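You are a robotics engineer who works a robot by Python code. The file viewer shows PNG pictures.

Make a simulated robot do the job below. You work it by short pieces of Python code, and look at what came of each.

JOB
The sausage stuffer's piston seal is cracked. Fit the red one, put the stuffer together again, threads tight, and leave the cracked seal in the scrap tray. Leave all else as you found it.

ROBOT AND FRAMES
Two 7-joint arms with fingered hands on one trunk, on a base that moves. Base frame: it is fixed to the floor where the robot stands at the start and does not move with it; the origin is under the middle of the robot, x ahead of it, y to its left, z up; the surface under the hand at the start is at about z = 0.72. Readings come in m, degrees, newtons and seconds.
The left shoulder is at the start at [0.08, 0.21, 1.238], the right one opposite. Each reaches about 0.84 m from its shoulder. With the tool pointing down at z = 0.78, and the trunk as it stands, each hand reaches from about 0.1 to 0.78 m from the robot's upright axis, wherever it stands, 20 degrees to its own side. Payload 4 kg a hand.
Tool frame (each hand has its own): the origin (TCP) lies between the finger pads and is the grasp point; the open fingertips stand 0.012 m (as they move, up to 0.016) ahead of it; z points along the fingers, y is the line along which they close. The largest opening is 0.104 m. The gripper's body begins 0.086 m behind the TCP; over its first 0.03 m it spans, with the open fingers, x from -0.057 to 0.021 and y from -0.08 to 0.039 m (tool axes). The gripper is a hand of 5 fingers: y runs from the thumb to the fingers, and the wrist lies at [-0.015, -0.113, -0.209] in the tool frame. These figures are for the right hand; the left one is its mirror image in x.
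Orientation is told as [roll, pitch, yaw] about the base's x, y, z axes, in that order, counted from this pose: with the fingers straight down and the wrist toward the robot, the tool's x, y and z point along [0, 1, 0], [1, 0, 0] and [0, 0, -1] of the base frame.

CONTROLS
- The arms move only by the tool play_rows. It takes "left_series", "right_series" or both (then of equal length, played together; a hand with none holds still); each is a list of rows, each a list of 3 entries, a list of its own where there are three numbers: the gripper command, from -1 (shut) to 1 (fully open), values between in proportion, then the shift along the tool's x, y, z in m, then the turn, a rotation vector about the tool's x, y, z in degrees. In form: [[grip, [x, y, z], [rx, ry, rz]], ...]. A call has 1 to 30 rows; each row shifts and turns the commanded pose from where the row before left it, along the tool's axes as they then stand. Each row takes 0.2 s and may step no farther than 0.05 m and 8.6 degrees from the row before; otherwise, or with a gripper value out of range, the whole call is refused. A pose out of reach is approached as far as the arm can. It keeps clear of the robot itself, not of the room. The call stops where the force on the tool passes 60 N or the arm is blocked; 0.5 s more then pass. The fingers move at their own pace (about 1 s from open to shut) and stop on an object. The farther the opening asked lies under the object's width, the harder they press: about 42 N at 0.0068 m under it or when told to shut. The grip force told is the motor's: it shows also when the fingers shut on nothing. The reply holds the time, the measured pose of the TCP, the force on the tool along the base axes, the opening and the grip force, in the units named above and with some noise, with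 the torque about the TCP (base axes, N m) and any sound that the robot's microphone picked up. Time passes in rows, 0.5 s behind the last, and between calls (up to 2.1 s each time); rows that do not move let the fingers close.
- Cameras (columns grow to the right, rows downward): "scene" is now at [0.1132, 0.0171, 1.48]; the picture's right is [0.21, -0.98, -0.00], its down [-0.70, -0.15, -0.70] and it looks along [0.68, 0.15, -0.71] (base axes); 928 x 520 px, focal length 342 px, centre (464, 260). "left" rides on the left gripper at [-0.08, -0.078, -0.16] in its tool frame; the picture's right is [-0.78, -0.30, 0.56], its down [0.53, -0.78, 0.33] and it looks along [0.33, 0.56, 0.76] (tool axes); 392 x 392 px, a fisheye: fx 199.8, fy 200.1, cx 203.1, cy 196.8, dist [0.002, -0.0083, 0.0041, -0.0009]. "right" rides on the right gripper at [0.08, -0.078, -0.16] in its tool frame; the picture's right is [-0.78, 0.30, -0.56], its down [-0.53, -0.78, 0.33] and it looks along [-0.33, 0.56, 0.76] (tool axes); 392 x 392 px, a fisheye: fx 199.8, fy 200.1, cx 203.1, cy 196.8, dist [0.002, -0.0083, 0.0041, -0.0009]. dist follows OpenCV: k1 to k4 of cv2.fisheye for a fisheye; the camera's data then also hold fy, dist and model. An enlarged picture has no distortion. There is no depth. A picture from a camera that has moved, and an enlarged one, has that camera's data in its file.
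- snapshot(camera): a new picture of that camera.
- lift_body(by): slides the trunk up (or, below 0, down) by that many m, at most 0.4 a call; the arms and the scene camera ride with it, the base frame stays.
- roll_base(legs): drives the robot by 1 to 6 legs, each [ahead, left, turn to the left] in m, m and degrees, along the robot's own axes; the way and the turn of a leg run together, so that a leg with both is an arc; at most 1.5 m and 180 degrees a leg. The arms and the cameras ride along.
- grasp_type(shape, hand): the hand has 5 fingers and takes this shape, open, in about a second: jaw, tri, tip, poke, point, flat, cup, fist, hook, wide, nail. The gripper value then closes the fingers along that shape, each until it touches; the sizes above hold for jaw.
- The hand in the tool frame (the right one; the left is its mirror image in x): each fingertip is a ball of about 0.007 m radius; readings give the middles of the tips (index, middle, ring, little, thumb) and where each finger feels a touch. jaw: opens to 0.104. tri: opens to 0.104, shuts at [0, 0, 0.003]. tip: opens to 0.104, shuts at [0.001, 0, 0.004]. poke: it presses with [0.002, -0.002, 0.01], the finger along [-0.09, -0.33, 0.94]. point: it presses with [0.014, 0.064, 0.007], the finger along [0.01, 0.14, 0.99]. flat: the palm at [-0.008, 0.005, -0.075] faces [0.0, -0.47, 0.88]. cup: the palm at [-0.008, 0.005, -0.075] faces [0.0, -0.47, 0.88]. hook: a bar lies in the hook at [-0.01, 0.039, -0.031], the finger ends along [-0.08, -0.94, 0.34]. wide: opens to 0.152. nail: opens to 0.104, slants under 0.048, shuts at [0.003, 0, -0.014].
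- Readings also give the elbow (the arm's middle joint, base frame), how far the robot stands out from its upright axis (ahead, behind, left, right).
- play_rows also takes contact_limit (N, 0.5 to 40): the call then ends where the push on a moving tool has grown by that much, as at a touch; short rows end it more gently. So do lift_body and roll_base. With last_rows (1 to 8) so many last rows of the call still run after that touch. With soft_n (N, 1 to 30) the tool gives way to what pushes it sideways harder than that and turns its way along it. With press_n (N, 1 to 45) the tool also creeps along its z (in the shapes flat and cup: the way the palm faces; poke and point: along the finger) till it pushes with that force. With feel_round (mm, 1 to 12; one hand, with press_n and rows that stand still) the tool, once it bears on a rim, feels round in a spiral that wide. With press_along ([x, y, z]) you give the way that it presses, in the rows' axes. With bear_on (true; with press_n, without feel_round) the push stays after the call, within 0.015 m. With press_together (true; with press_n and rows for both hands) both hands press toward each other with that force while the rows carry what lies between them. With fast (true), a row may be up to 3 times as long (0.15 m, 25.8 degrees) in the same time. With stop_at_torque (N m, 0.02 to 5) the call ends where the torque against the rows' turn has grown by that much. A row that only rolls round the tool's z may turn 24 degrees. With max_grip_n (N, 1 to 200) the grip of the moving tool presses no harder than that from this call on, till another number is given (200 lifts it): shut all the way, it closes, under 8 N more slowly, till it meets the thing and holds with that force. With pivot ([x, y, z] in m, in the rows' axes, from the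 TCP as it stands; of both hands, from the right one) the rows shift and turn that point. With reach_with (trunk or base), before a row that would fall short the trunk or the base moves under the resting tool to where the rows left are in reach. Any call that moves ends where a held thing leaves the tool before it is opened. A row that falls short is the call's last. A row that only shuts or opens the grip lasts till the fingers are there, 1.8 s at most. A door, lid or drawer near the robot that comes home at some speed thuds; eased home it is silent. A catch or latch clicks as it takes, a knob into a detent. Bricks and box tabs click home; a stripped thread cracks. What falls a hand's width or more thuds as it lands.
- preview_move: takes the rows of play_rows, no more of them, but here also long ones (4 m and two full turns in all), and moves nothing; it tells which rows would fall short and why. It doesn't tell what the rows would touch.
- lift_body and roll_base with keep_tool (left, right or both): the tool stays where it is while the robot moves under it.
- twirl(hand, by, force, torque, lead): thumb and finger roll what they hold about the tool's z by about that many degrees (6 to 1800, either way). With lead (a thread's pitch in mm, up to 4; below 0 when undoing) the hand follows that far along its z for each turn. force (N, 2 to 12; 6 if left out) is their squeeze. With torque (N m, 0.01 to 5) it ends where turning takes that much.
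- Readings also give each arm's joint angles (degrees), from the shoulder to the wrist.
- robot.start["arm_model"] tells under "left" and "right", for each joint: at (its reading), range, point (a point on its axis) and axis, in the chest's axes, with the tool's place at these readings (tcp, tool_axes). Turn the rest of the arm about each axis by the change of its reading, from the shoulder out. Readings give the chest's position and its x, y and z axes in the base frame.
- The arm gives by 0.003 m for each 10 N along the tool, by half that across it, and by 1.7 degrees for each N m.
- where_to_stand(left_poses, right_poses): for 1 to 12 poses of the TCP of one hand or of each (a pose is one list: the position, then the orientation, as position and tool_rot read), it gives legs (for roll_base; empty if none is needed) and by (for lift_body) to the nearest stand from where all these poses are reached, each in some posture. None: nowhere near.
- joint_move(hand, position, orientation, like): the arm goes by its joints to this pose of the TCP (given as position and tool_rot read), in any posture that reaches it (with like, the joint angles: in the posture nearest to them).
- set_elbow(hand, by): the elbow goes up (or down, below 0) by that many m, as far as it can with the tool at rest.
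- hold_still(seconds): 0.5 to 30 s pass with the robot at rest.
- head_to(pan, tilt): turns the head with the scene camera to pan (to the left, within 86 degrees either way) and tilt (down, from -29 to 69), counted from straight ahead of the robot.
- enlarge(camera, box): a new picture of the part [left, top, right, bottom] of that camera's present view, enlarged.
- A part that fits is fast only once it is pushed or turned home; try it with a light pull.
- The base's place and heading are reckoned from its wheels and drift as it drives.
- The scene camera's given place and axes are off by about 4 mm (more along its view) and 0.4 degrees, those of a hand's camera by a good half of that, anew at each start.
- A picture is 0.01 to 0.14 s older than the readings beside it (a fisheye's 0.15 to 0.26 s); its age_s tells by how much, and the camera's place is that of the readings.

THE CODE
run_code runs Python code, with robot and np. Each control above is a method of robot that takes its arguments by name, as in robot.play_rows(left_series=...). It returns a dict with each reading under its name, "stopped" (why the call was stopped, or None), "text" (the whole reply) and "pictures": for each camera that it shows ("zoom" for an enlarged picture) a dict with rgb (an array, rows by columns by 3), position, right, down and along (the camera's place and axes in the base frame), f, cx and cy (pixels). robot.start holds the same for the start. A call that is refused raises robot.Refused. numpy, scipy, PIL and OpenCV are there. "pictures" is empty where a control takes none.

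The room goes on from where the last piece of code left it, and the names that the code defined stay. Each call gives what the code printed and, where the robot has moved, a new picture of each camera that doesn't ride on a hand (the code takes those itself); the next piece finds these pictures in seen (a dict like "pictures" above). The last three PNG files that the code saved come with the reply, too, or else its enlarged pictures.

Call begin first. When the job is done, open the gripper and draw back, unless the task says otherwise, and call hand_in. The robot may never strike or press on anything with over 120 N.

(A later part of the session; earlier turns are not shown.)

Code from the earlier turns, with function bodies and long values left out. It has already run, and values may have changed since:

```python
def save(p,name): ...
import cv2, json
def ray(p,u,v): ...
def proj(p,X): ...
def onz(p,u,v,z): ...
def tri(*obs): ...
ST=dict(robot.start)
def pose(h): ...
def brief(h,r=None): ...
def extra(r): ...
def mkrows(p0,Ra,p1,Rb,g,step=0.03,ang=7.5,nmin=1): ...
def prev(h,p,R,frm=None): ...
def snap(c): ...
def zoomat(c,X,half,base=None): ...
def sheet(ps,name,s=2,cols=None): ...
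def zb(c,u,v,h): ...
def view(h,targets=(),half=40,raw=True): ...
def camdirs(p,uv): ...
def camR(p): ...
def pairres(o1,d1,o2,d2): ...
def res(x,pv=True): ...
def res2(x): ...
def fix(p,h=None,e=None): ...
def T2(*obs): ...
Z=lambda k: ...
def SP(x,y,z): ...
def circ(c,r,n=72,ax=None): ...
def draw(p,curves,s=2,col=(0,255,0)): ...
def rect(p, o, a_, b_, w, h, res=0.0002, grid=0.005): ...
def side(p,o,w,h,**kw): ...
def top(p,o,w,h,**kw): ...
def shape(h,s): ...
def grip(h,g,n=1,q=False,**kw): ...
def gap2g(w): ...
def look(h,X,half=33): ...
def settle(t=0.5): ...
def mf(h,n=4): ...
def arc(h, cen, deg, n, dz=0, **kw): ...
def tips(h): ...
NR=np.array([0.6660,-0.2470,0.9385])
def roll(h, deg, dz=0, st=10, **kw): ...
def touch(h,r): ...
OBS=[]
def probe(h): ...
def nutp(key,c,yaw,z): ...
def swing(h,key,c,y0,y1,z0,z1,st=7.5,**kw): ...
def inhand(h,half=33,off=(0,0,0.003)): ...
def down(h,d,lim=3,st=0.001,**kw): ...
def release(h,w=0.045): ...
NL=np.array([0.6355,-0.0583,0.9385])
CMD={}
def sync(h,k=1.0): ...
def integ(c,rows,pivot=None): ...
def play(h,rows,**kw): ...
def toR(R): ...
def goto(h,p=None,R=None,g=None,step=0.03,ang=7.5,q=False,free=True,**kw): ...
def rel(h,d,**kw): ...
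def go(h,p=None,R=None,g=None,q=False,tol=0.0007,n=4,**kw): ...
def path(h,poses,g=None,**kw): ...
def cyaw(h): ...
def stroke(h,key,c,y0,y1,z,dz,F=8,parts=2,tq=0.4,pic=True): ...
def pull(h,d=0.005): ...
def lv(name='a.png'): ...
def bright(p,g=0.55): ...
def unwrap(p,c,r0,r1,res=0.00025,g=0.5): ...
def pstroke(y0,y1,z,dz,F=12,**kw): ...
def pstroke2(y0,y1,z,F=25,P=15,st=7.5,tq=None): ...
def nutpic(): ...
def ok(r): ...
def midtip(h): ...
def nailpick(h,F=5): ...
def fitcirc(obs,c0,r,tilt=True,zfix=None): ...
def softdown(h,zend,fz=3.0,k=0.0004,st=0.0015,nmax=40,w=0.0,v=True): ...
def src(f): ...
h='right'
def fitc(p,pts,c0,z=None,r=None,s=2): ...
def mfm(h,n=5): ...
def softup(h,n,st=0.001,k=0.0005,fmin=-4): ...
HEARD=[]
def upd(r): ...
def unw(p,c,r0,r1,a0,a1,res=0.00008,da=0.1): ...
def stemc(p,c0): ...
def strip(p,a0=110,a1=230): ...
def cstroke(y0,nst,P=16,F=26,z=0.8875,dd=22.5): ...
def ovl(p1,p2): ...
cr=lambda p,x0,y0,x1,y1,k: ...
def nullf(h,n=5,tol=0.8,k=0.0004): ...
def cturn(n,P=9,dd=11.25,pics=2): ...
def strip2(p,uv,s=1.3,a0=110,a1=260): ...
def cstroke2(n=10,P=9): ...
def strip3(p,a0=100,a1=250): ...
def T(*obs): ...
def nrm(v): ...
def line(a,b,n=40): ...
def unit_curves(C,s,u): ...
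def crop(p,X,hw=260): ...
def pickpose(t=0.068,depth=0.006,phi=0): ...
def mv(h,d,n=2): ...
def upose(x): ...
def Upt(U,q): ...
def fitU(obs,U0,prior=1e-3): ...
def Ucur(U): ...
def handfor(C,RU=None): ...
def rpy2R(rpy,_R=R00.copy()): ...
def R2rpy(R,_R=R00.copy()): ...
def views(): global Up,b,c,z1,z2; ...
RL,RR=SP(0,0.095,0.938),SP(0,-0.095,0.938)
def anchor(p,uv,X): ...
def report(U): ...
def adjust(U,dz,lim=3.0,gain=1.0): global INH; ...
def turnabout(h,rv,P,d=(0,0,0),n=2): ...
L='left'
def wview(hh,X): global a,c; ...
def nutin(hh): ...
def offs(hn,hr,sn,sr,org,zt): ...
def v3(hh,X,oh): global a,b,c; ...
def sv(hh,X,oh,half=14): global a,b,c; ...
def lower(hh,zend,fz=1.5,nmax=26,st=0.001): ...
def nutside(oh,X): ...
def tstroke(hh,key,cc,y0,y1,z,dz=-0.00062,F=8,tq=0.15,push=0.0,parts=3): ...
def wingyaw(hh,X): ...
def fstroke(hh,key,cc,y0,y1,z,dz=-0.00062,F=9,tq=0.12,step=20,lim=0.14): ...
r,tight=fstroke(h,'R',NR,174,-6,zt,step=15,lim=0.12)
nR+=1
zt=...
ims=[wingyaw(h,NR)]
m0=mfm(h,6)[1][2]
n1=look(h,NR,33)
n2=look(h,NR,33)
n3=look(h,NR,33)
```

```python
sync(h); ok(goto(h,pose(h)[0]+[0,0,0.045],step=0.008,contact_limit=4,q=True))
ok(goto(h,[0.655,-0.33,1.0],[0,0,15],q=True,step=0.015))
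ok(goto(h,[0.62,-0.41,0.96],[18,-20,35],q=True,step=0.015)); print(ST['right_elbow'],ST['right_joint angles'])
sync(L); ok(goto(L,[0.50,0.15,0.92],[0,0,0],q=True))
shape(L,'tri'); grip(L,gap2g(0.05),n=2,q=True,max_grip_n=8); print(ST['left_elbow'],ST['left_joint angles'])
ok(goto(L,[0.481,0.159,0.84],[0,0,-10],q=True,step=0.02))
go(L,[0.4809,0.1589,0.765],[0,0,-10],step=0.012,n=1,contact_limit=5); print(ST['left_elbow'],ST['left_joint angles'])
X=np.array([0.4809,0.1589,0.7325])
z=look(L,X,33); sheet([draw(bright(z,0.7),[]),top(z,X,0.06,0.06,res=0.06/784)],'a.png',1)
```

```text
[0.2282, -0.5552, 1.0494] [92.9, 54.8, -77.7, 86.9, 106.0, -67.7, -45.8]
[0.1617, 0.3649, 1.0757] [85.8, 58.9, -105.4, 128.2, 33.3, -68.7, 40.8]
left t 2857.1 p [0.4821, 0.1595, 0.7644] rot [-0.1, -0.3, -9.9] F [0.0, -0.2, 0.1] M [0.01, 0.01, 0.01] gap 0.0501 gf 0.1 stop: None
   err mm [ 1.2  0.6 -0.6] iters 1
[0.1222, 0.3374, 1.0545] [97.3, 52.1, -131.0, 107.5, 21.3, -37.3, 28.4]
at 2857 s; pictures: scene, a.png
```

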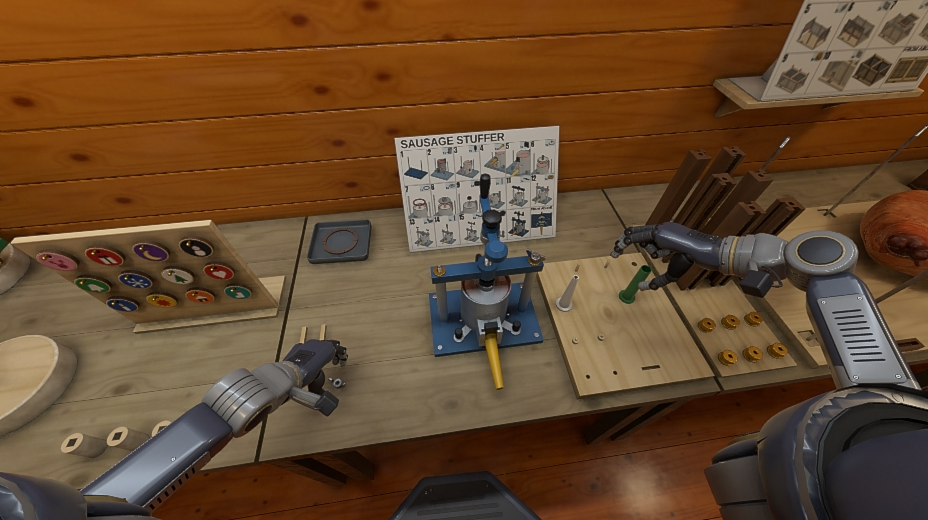

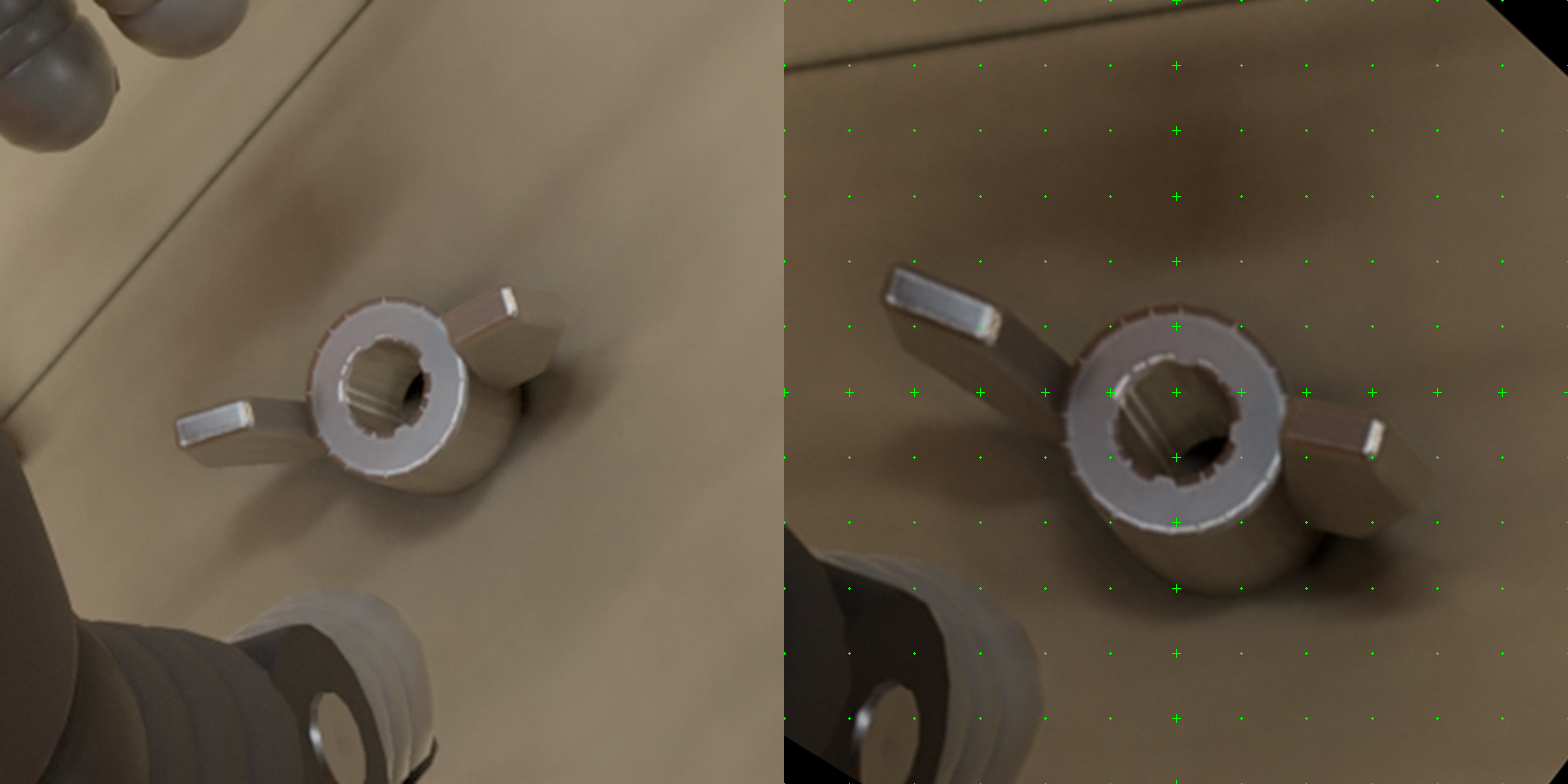

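```python
goto(L,[0.4803,0.1587,0.748],[0,0,-15],q=True,step=0.006,contact_limit=4)
go(L,[0.4803,0.1587,0.7314],[0,0,-15],step=0.004,n=2,contact_limit=3)
ims=[inhand(L)]
grip(L,-1,n=1,max_grip_n=4,q=True); r=grip(L,-1,n=4,max_grip_n=8,q=True); print(r['left_touch'],r['left_mean force'])
ims.append(inhand(L))
sync(L); mv(L,[0,0,0.012],4); mv(L,[0,0,0.03],3); settle(); print(ST['left_finger_gap'],ST['left_touch'],pose(L)[0])
aN=inhand(L); ims.append(aN)
sheet([bright(i,0.7) for i in ims],'b.png',1.3)
assert sum(t is not None for t in ST['left_touch'])>=2
ok(goto(L,[0.50,0.14,0.93],[0,0,-15],q=True,step=0.015))
ok(goto(L,[0.61,0.0,0.985],[0,0,-20],q=True,step=0.015)); print(ST['left_elbow'],ST['left_joint angles'],ST['left_touch'])
Rw=toR([0,0,-20]); tgt=nutp('L',NL,-20,0.957)-Rw@np.array([0,-0.0025,0])
ok(goto(L,tgt+[0,0,0.02],Rw,q=True,step=0.01,contact_limit=4))
go(L,tgt,Rw,step=0.004,n=1,contact_limit=3); print(ST['left_elbow'],ST['left_joint angles'])
sv(L,RL,h)
```

```text
left t 2862.7 p [0.481, 0.1581, 0.7326] rot [0.2, -0.1, -14.8] F [-0.2, 1.1, 1.9] M [-0.01, -0.06, 0.02] gap 0.0503 gf 0.1 stop: stopped in row 1 (left hand): the force on the tool changed by as much as was asked; the commanded pose now lies on the row's line, as far along as the tool got
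   > left_touch: [-, [0.0125, 0.031, 0.0121], -, -, -]
   > left joints allow a turn about the tool's z of: [20.0, -120.0]
   > stopped in row 1 (left hand): the force on the tool changed by as much as was asked; the commanded pose now lies on the row's line, as far along as the tool got
[[-0.0064, 0.0056, 0.0041], [0.0062, 0.0042, 0.0027], None, None, [-0.0022, -0.0116, 0.0049]] [-0.64, 0.2, 2.77]
0.009 [[-0.0073, 0.006, 0.0045], [0.0057, 0.0034, 0.0032], None, None, [-0.0024, -0.0097, 0.0027]] [0.4808 0.1597 0.7729]
[0.38, 0.3235, 1.1541] [38.9, 76.0, -86.6, 107.2, 52.5, -69.5, 44.4] [[-0.0059, 0.0048, 0.0042], [0.0064, 0.0034, 0.0036], None, None, [-0.0001, -0.0099, 0.0029]]
left t 2878.6 p [0.637, -0.0586, 0.9573] rot [0.1, -0.1, -20.2] F [0.1, -1.4, -0.5] M [0.0, 0.02, -0.02] gap 0.0084 gf 8.0 stop: None
   err mm [-0.3 -0.1  0.3] iters 0
[0.4196, 0.2721, 1.1386] [26.2, 73.3, -88.1, 97.5, 46.5, -67.7, 48.7]
at 2879 s; pictures: scene, b.png, a.png
```

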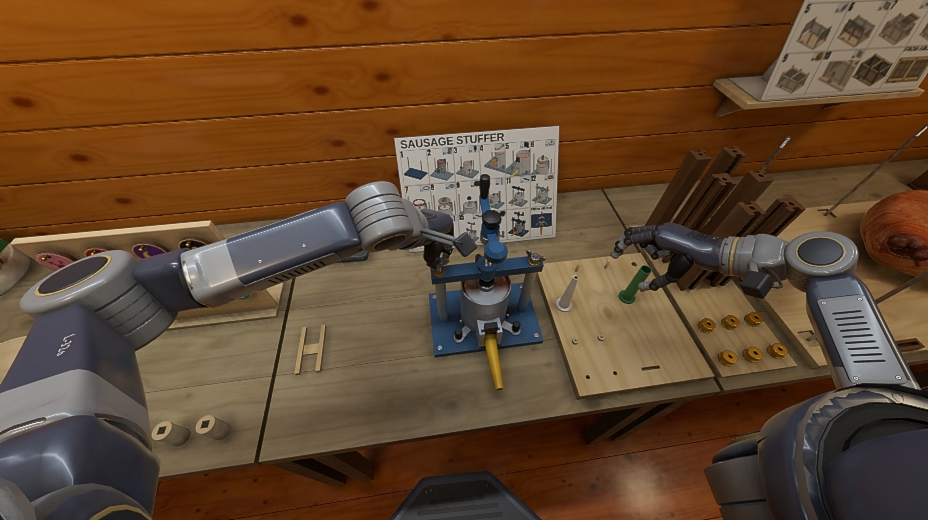

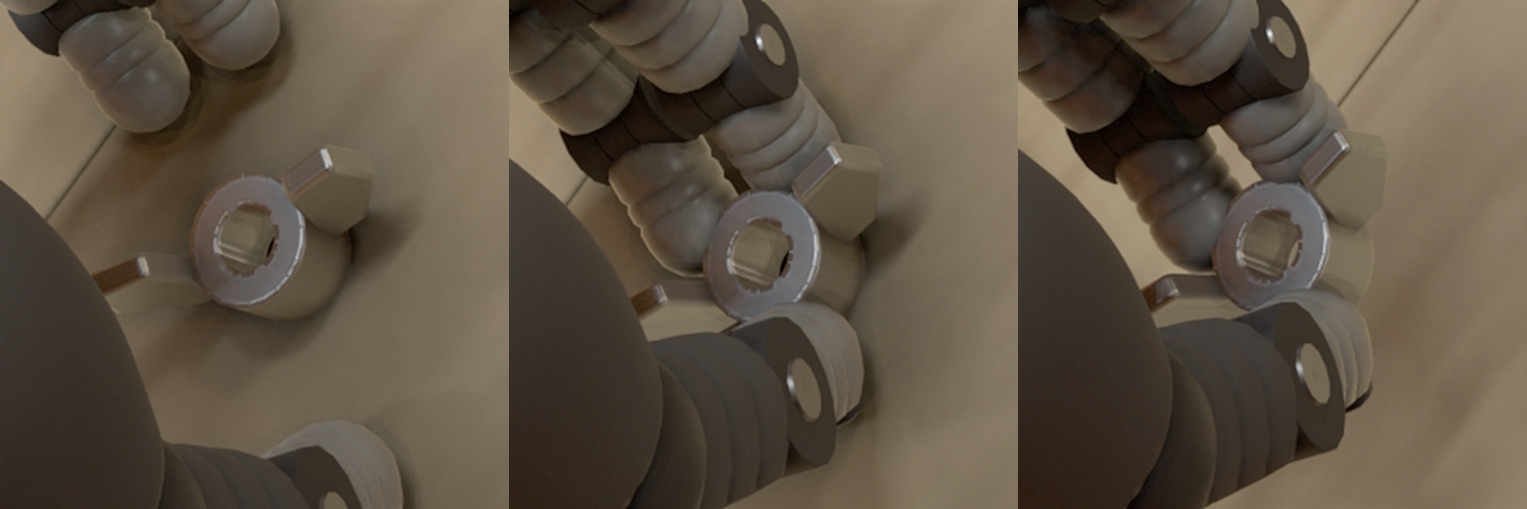

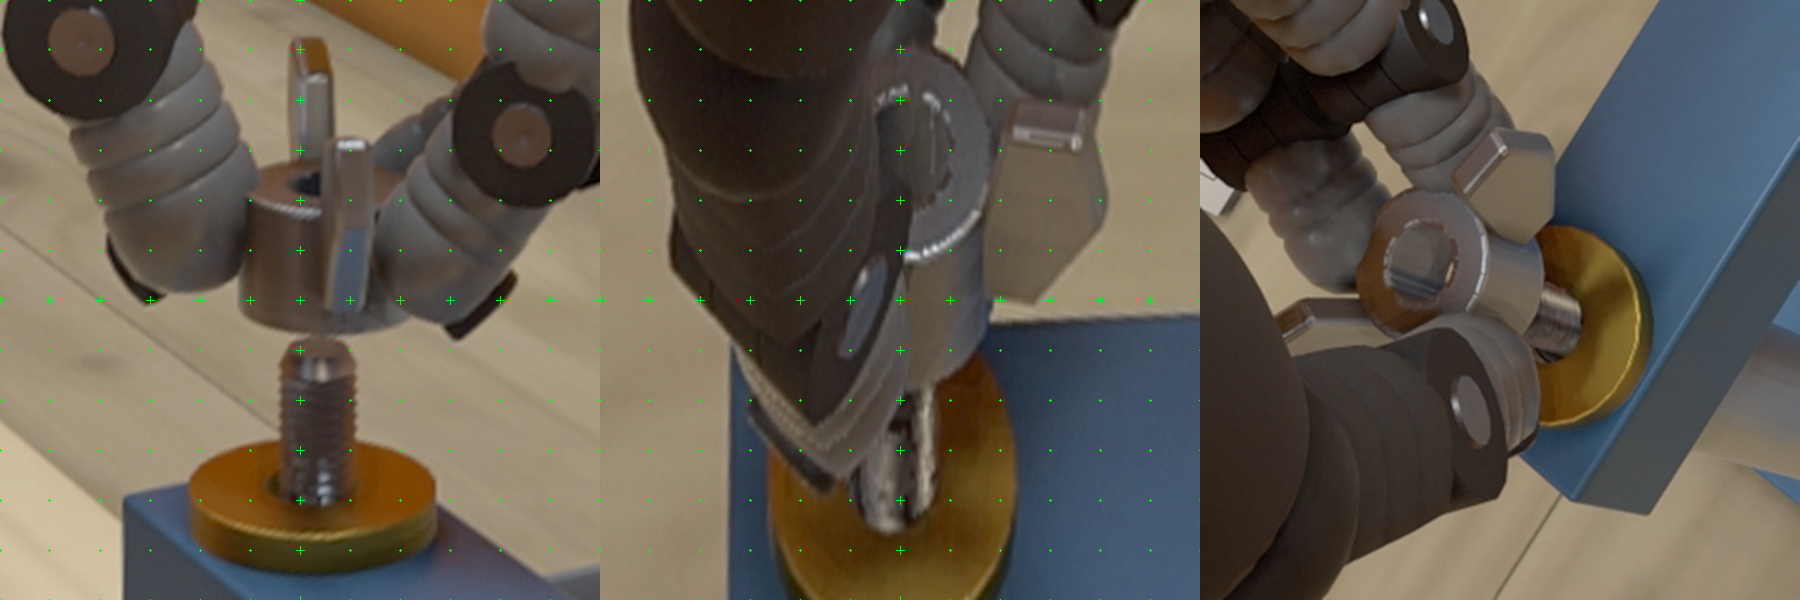

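```python
p,R=pose(L); Pb=np.array([0.6350,-0.0578,p[2]-0.013])
sync(L); turnabout(L,[-1,-4,0],Pb,[0.0002,0.0012,-0.001]); settle(); brief(L)
sv(L,RL,h)
```

```text
left t 2879.9 p [0.6373, -0.0566, 0.9556] rot [0.4, -4.2, -20.3] F [-0.5, 0.3, -0.9] M [0.01, 0.01, 0.03] gap 0.0084 gf 8.0 stop: None
at 2880 s; pictures: scene, a.png
```

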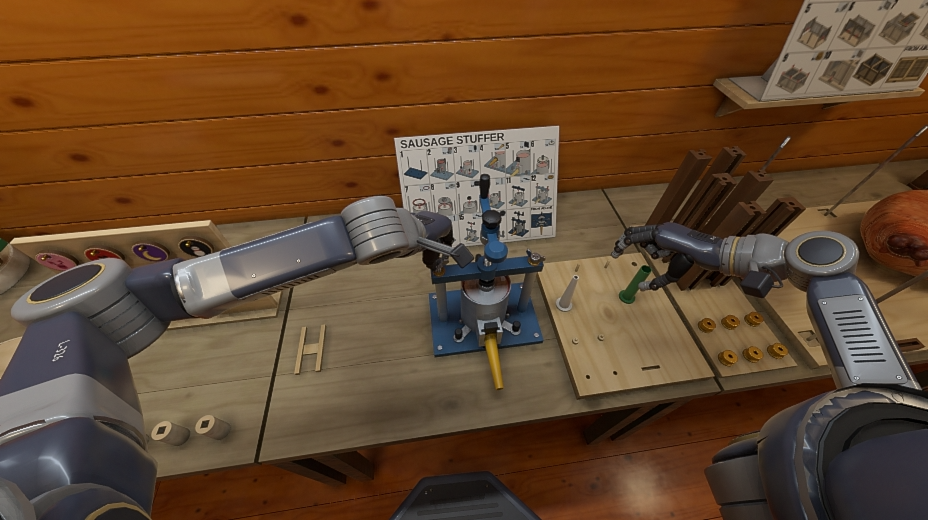

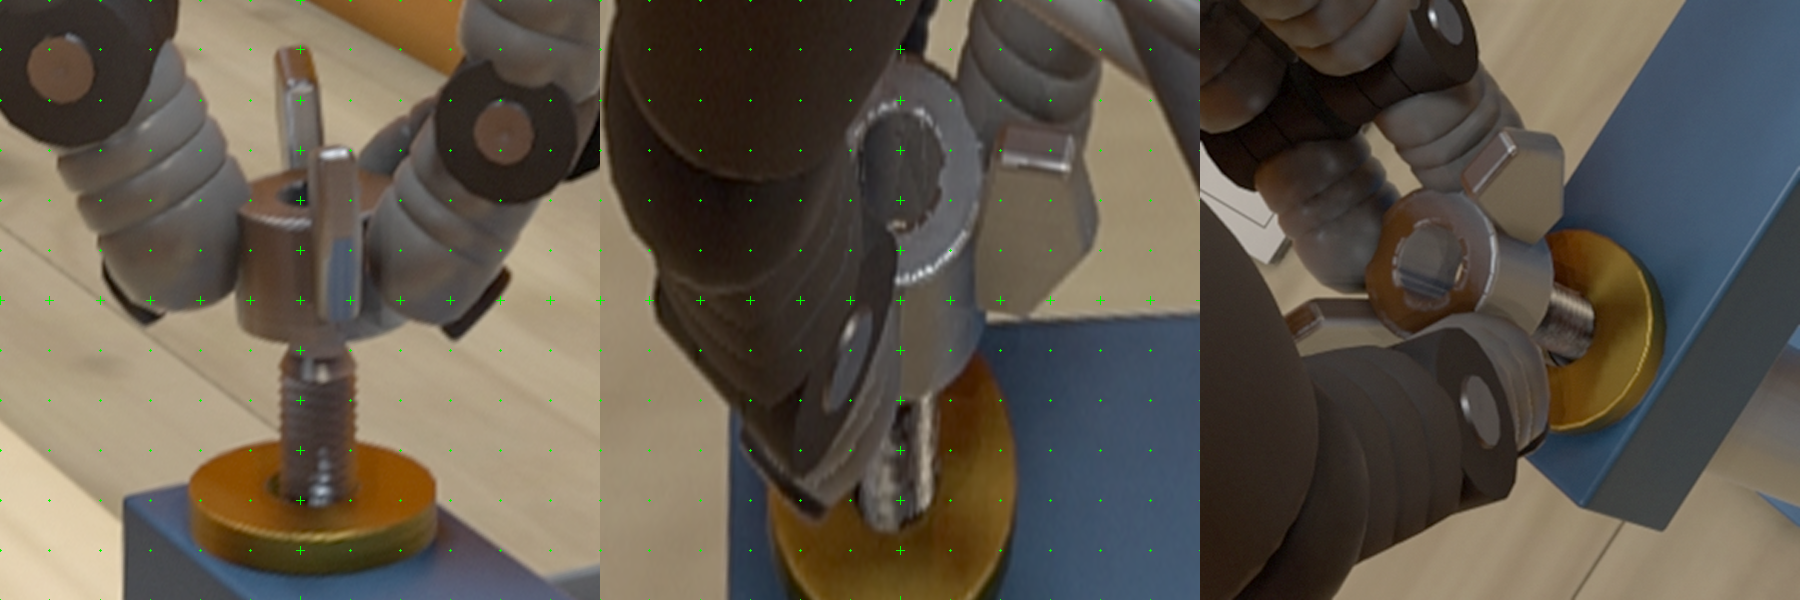

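```python
lower(L,0.9405); settle(); sv(L,RL,h)
```

```text
[ 0.6374 -0.0566  0.9556] [-0.1 -0.3 -0.3] 0.0084
[ 0.6371 -0.0567  0.9548] [ 0.1  0.2 -0.1] 0.0083
[ 0.6373 -0.058   0.9542] [-0.2  0.3 -0.5] 0.0083
[ 0.6384 -0.0573  0.9536] [ 0.   0.2 -0.2] 0.0084
[ 0.6368 -0.0555  0.9514] [-0.1  0.1 -0.2] 0.0084
[ 0.637  -0.0578  0.9513] [0.3 0.1 0.1] 0.0084
[ 0.6371 -0.0578  0.9499] [ 0.   0.2 -0.6] 0.0083
[ 0.6379 -0.0573  0.9479] [-0.2 -0.1 -0.3] 0.0083
[ 0.6377 -0.0563  0.9468] [-0.2  0.  -0.1] 0.0083
[ 0.6381 -0.0565  0.9466] [-0.4 -0.  -0. ] 0.009
[ 0.6377 -0.0565  0.9458] [-0.7 -0.2 -0.2] 0.009
[ 0.6364 -0.0565  0.9447] [ 0.1 -1.  -0.4] 0.009
[ 0.6375 -0.0563  0.944 ] [ 0.6 -1.  -0.2] 0.009
[ 0.6378 -0.0583  0.9434] [0.7 0.5 0. ] 0.0091
[ 0.6379 -0.0582  0.9432] [ 0.1 -0.2  1.1] 0.0091
[ 0.6379 -0.0582  0.9429] [-0.1 -0.1  2.8] 0.0091
at 2899 s; pictures: scene, a.png
```

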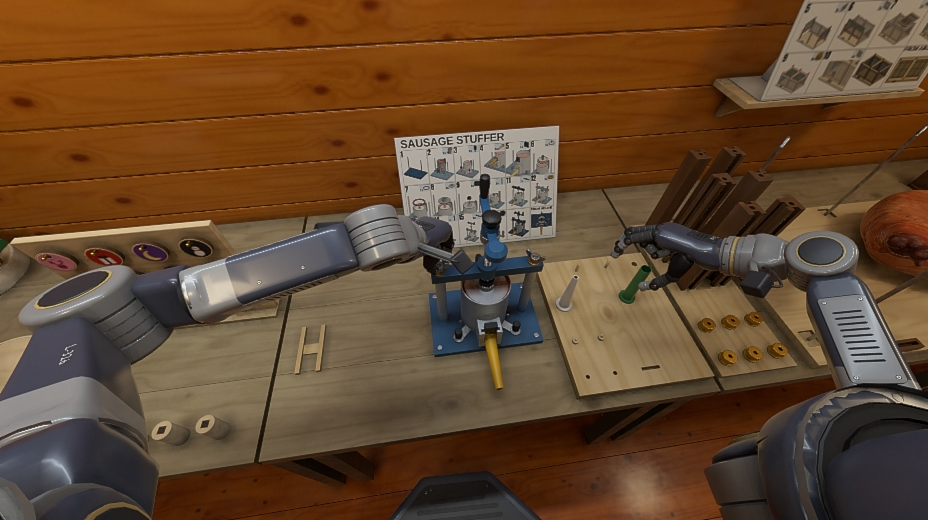

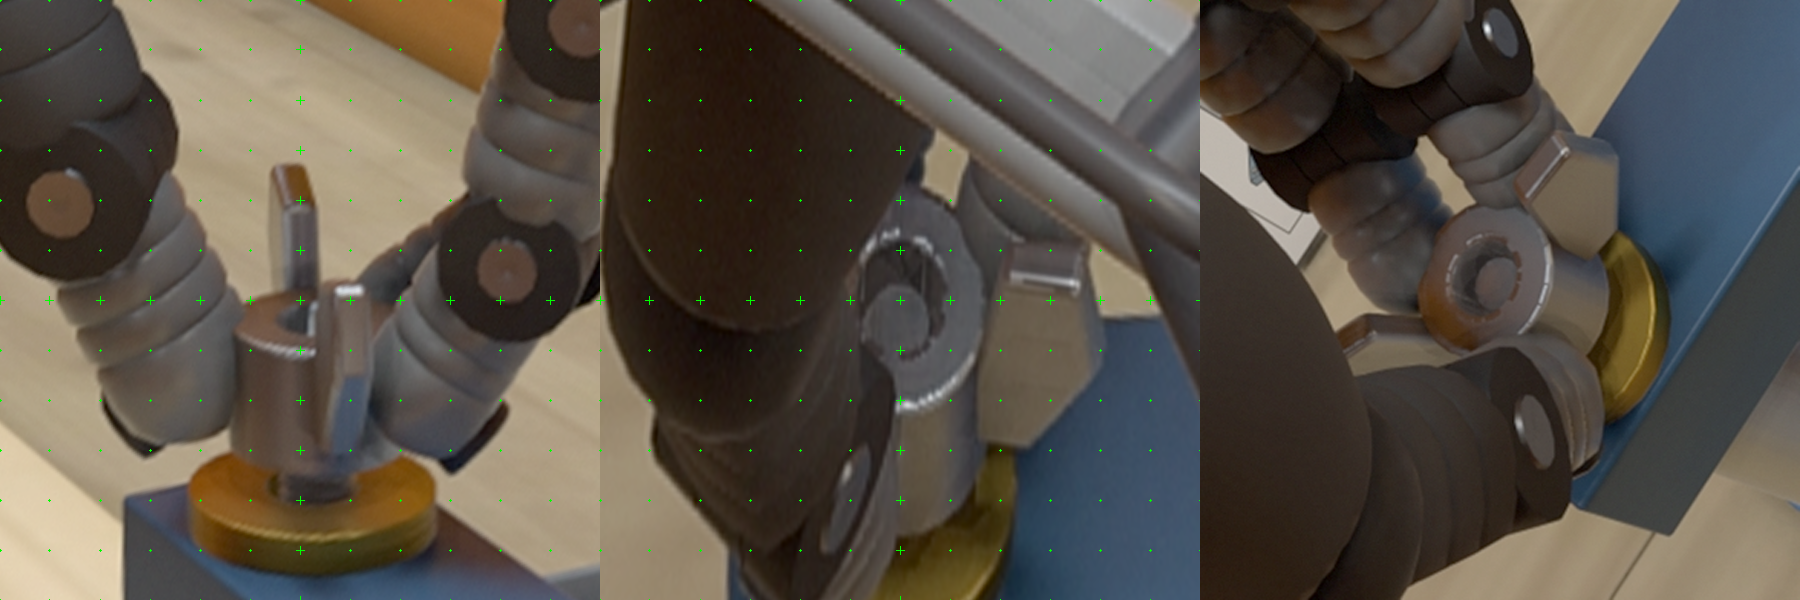

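```python
p,R=pose(L); cen=p+R@np.array([0,-0.002,0]); print(cen)
sync(L); mv(L,[0,0,-0.0005],1)
for i in range(2):
    r=arc(L,cen,-17,4,dz=-0.0001,stop_at_torque=0.15); print(r['stopped'],mfm(L,3),ST['left_tool_rot'],pose(L)[0])
release(L,0.058); settle()
zl=0.9428; ims=[nutside(h,RL)]; nL=0
go(L,nutp('L',NL,-52,zl),[0,0,-52],q=True,n=1,tol=0.001,ang=3,contact_limit=4)
ims.append(wingyaw(L,np.r_[NL[:2],0.9425]))
r=tstroke(L,'L',NL,-52,-156,zl,dz=-0.00036,push=0.0008); zl-=0.00036
if not r['stopped']:
    grip(L,gap2g(0.058),q=True); ims.append(nutside(h,RL)); ims.append(wingyaw(L,np.r_[NL[:2],0.942]))
    for i in range(2):
        r=tstroke(L,'L',NL,24,-156,zl,push=0.0008); zl-=0.00062; nL+=1
        if r['stopped']: break
        grip(L,gap2g(0.058),q=True); ims.append(nutside(h,RL))
sheet(ims,'a.png',1,3); print(zl,ST['left_elbow'],ST['left_joint angles'])
```

```text
[ 0.636  -0.0575  0.9428]
None (array([-0.87,  0.13,  3.57]), array([-0.017,  0.033,  0.037])) [0.4, -4.4, -37.2] [ 0.6369 -0.0573  0.9412]
None (array([-0.3 ,  0.07,  3.97]), array([-0.003,  0.013,  0.037])) [0.5, -4.2, -54.0] [ 0.6375 -0.0587  0.9417]
z 0.9434 yaw -155.9 gap 0.0051 [-0.2  0.2  0.1] [-1.5 -0.3  1.2] 0.02 [-0.1 -1.5  1.6] 0.02 [-1.5 -0.6  1.6] 0.03
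z 0.9416 yaw -156.2 gap 0.0083 [1.6 1.9 0.1] [ 2.  -1.8 -0.3] 0.02 [ 0.1 -3.1  0.4] 0.02 [-3.6 -0.6 -0. ] 0.03
z 0.9418 yaw -156.2 gap 0.0095 [1.6 1.3 0.1] [ 2.1 -0.9  0.1] 0.02 [-0.5 -1.5 -0.1] 0.06 [-3.1  0.1  0. ] 0.02
0.9412 [0.4867, 0.1245, 1.1794] [-5.9, 81.3, -85.4, 26.1, 111.3, -107.6, -126.8]
at 2966 s; pictures: scene, a.png
```

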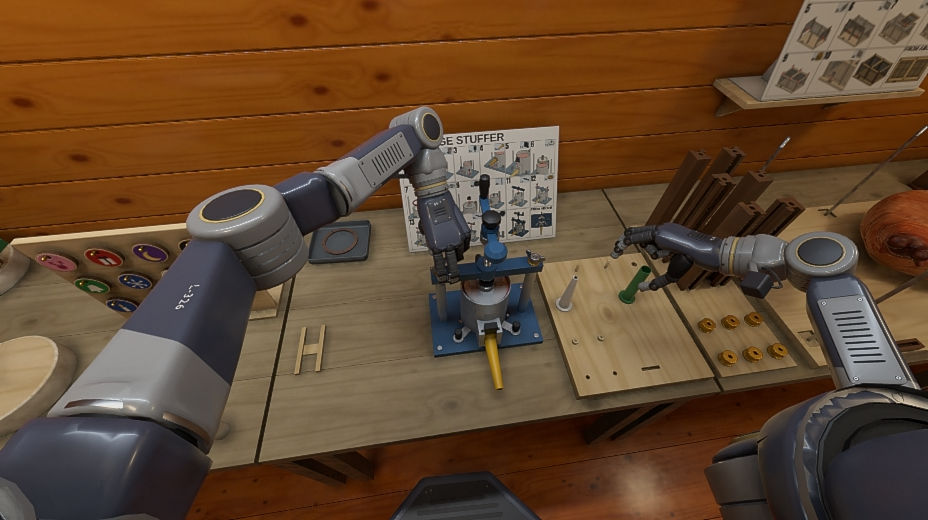

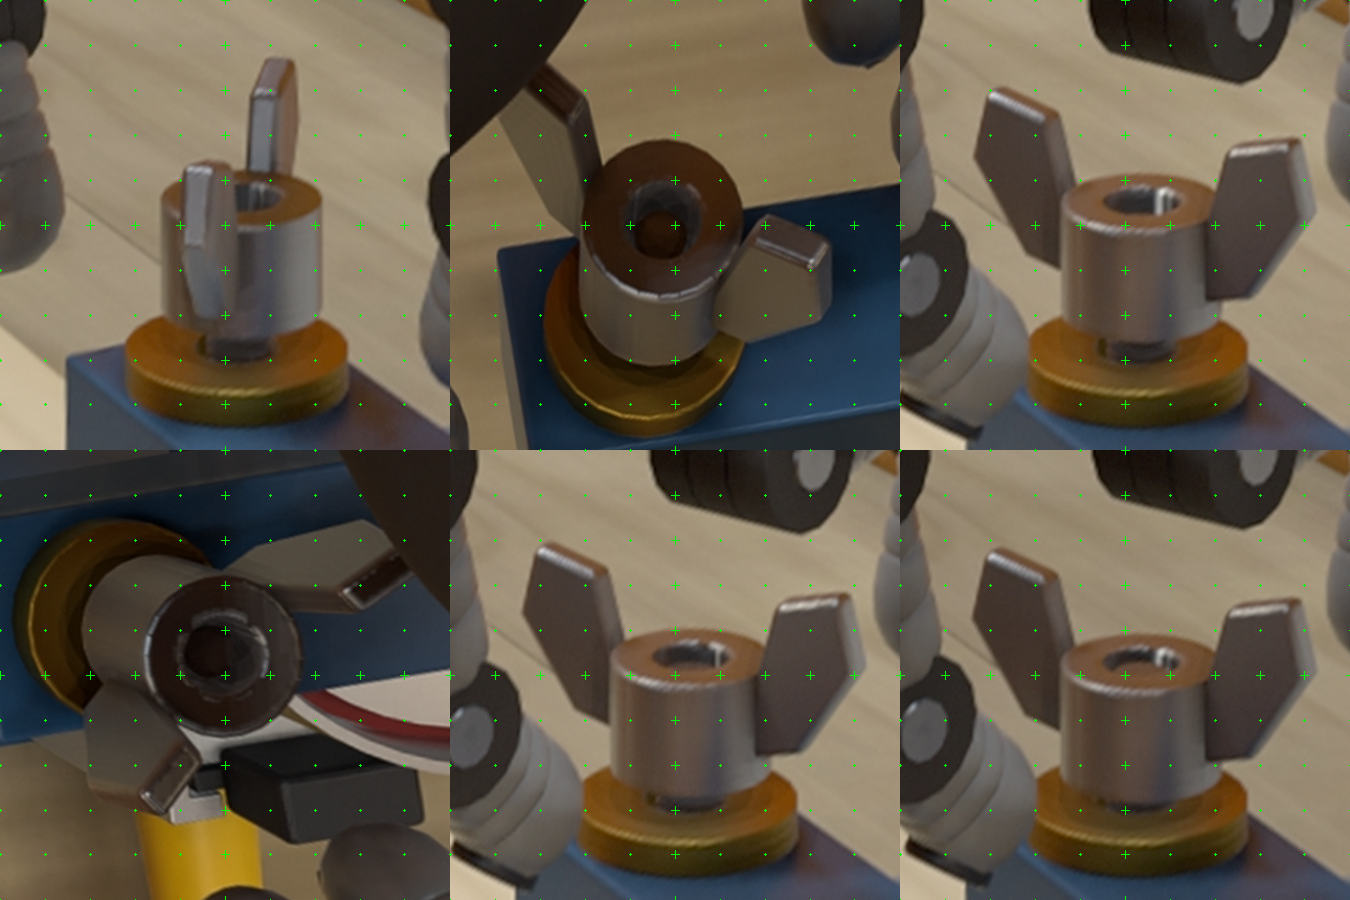

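```python
ims=[]
for i in range(4):
    r=tstroke(L,'L',NL,24,-156,zl,push=0.0004); zl-=0.00062; nL+=1
    if r['stopped']: break
    grip(L,gap2g(0.058),q=True); ims.append(nutside(h,RL))
if not r['stopped']:
    r,tight=fstroke(L,'L',NL,24,-156,zl,step=30,lim=0.11); nL+=1
    if not tight: zl-=0.00062
    grip(L,gap2g(0.058),q=True); ims+=[nutside(h,RL),wingyaw(L,NL)]
sheet(ims,'a.png',1,3); print(zl,nL,ST['left_elbow'],ST['left_joint angles'])
```

```text
z 0.9388 yaw -156.4 gap 0.0109 [ 1.3  0.7 -0.1] [0.2 1.9 0.2] 0.03 [-0.5  0.4 -0. ] 0.01 [-1.1  3.2 -0.3] 0.09
z 0.9406 yaw -156.3 gap 0.0105 [0.7 2.3 0.1] [ 1.4 -0.3  0. ] 0.04 [-1.  -1.5  0.2] 0.0 [-3.8 -1.3 -0.1] 0.02
z 0.9401 yaw -156.1 gap 0.0083 [2.4 1.5 0.4] [ 1.2 -2.4 -1.6] 0.01 [-0.2 -3.   0.2] 0.01 [-3.7 -0.2 -0.2] 0.09
z 0.9403 yaw -155.8 gap 0.0085 [ 0.2  1.6 -0.1] [0.5 0.  0. ] 0.07 [-0.4  0.2 -0.2] 0.0 [-1.3  0.6  0.6] 0.07
  yaw -5.9 gap 0.0102 [0.27 2.23 0.27] Mz 0.056 None
  yaw -36.1 gap 0.0102 [-0.87 -0.03 -0.1 ] Mz 0.020 None
  yaw -66.1 gap 0.0101 [-0.8   0.87 -0.07] Mz 0.020 None
  yaw -96.0 gap 0.0101 [-1.53  2.03  0.3 ] Mz 0.043 None
  yaw -126.1 gap 0.0093 [-1.13  2.73  0.43] Mz 0.053 None
  yaw -156.2 gap 0.01 [-2.63  4.9  -0.53] Mz 0.050 None
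0.9381000000000003 7 [0.4877, 0.1239, 1.1898] [-5.8, 82.9, -94.3, 26.5, 119.4, -105.2, -127.8]
at 3084 s; pictures: scene, a.png
```

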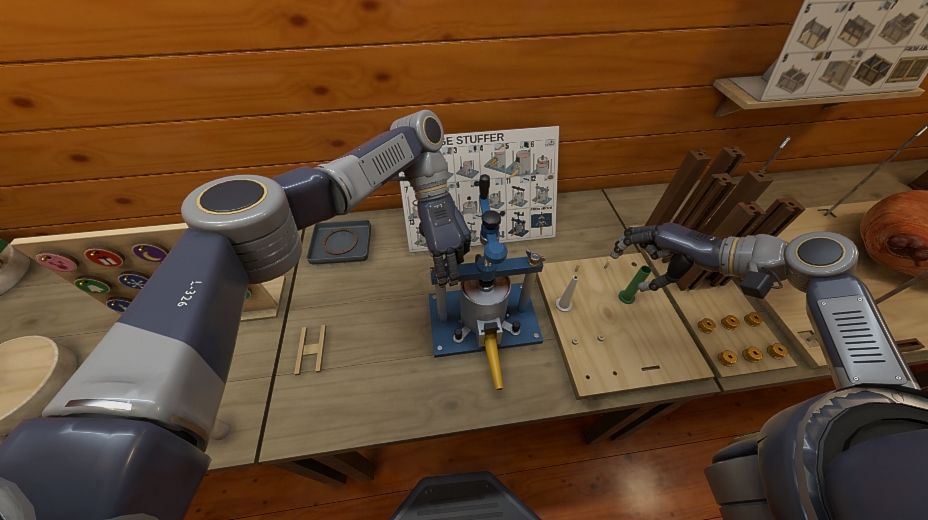

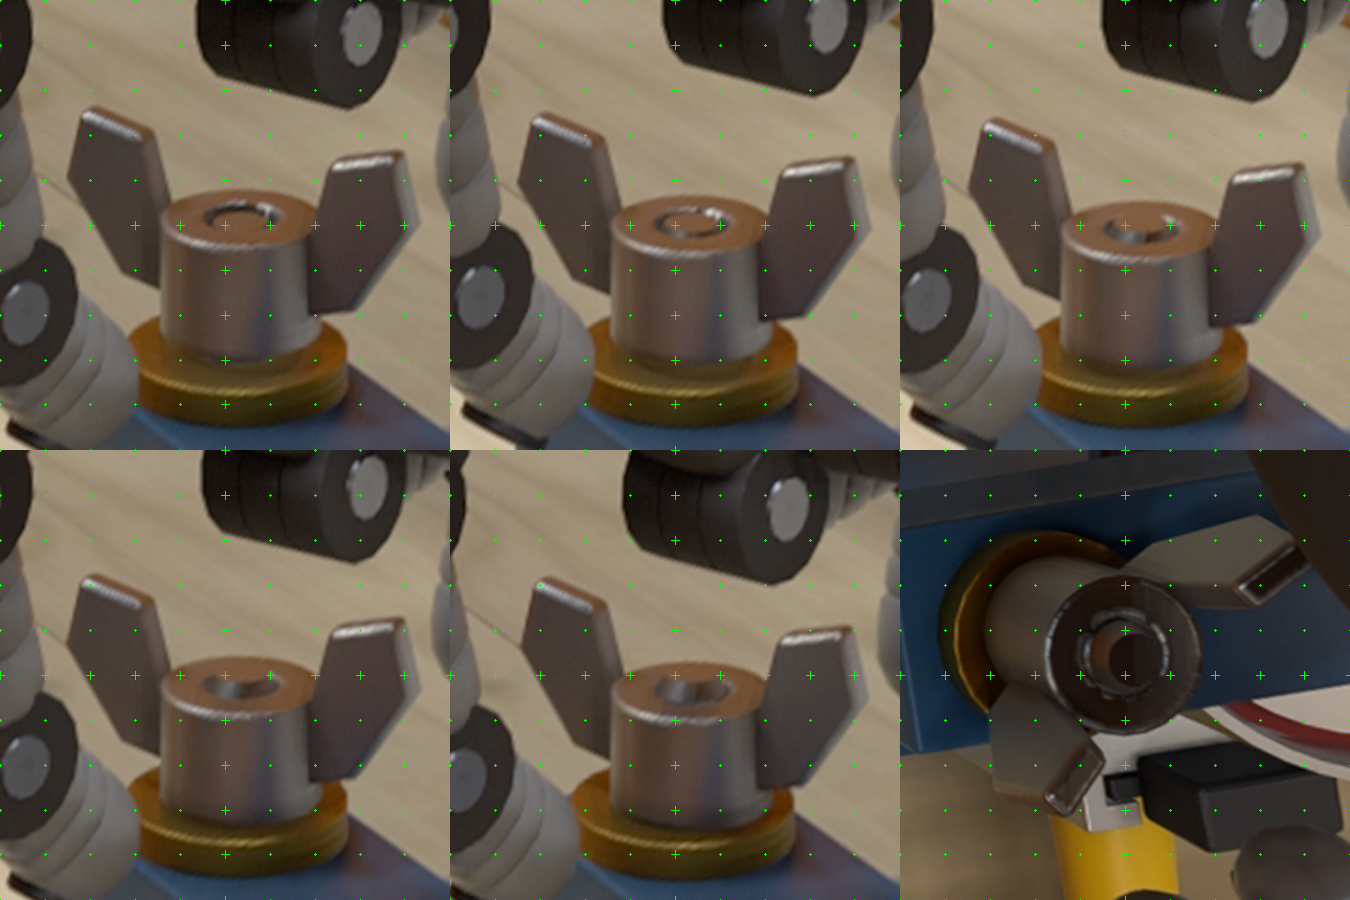

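```python
swing(L,'L',NL,cyaw(L),24,CMD[L][0][2],0.9378); sync(L,0.4)
go(L,nutp('L',NL,24,0.9378)+[0.001,0.0015,0],[0,0,24],q=True,n=1,tol=0.0012)
ims=[wingyaw(L,NL)]; m0=mfm(L,6)[1][2]; print(m0)
grip(L,-1,n=1,max_grip_n=8,q=True); print(nullf(L)); grip(L,-1,n=3,max_grip_n=14,q=True); print(nullf(L)); print(mfm(L,4))
for i in range(15):
    r=roll(L,-8,st=4,stop_at_torque=0.15); nullf(L,n=2,tol=1.5); f,m=mfm(L,4); print('  yaw',ST[L+'_tool_rot'][2],'gap',ST[L+'_finger_gap'],f,'Mz %.3f'%(m[2]-m0),r['stopped'])
    if i%2==1: ims.append(wingyaw(L,NL))
    if r['stopped'] or m[2]-m0>0.19: break
ims.append(wingyaw(L,NL))
sheet([bright(i,0.6) for i in ims],'a.png',1,4)
```

```text
0.017
[ 0.1  -0.33 -0.09]
[ 0.1   0.02 -0.26]
(array([-0.07, -0.05, -0.15]), array([-0.005, -0.023,  0.022]))
  yaw 15.9 gap 0.0077 [-0.43  0.52  0.55] Mz 0.023 None
  yaw 8.2 gap 0.0069 [1.82 0.82 1.38] Mz -0.017 None
  yaw -0.1 gap 0.0073 [-0.1  -0.32  0.4 ] Mz 0.003 None
  yaw -7.9 gap 0.0075 [-0.95 -0.12 -0.05] Mz 0.001 None
  yaw -16.0 gap 0.0082 [0.1  1.4  1.58] Mz 0.028 None
  yaw -24.2 gap 0.0081 [-1.15 -0.25  2.38] Mz -0.015 None
  yaw -31.8 gap 0.008 [-0.1  -0.43  1.1 ] Mz 0.058 None
  yaw -40.1 gap 0.0087 [-1.2   0.12  0.85] Mz 0.028 None
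  yaw -47.8 gap 0.0074 [-1.75 -0.7   1.75] Mz 0.103 None
  yaw -55.9 gap 0.0065 [0.98 0.12 1.98] Mz 0.078 None
  yaw -64.0 gap 0.0072 [ 0.88 -0.08  2.08] Mz -0.047 None
  yaw -71.8 gap 0.0074 [-0.1  -0.28  2.25] Mz 0.108 None
  yaw -79.7 gap 0.0072 [-0.4  -1.35  1.8 ] Mz 0.123 None
  yaw -87.8 gap 0.007 [-0.08 -1.18  1.83] Mz 0.185 None
  yaw -95.8 gap 0.0075 [-2.6  -0.8   1.52] Mz 0.086 None
at 3158 s; pictures: scene, a.png
```

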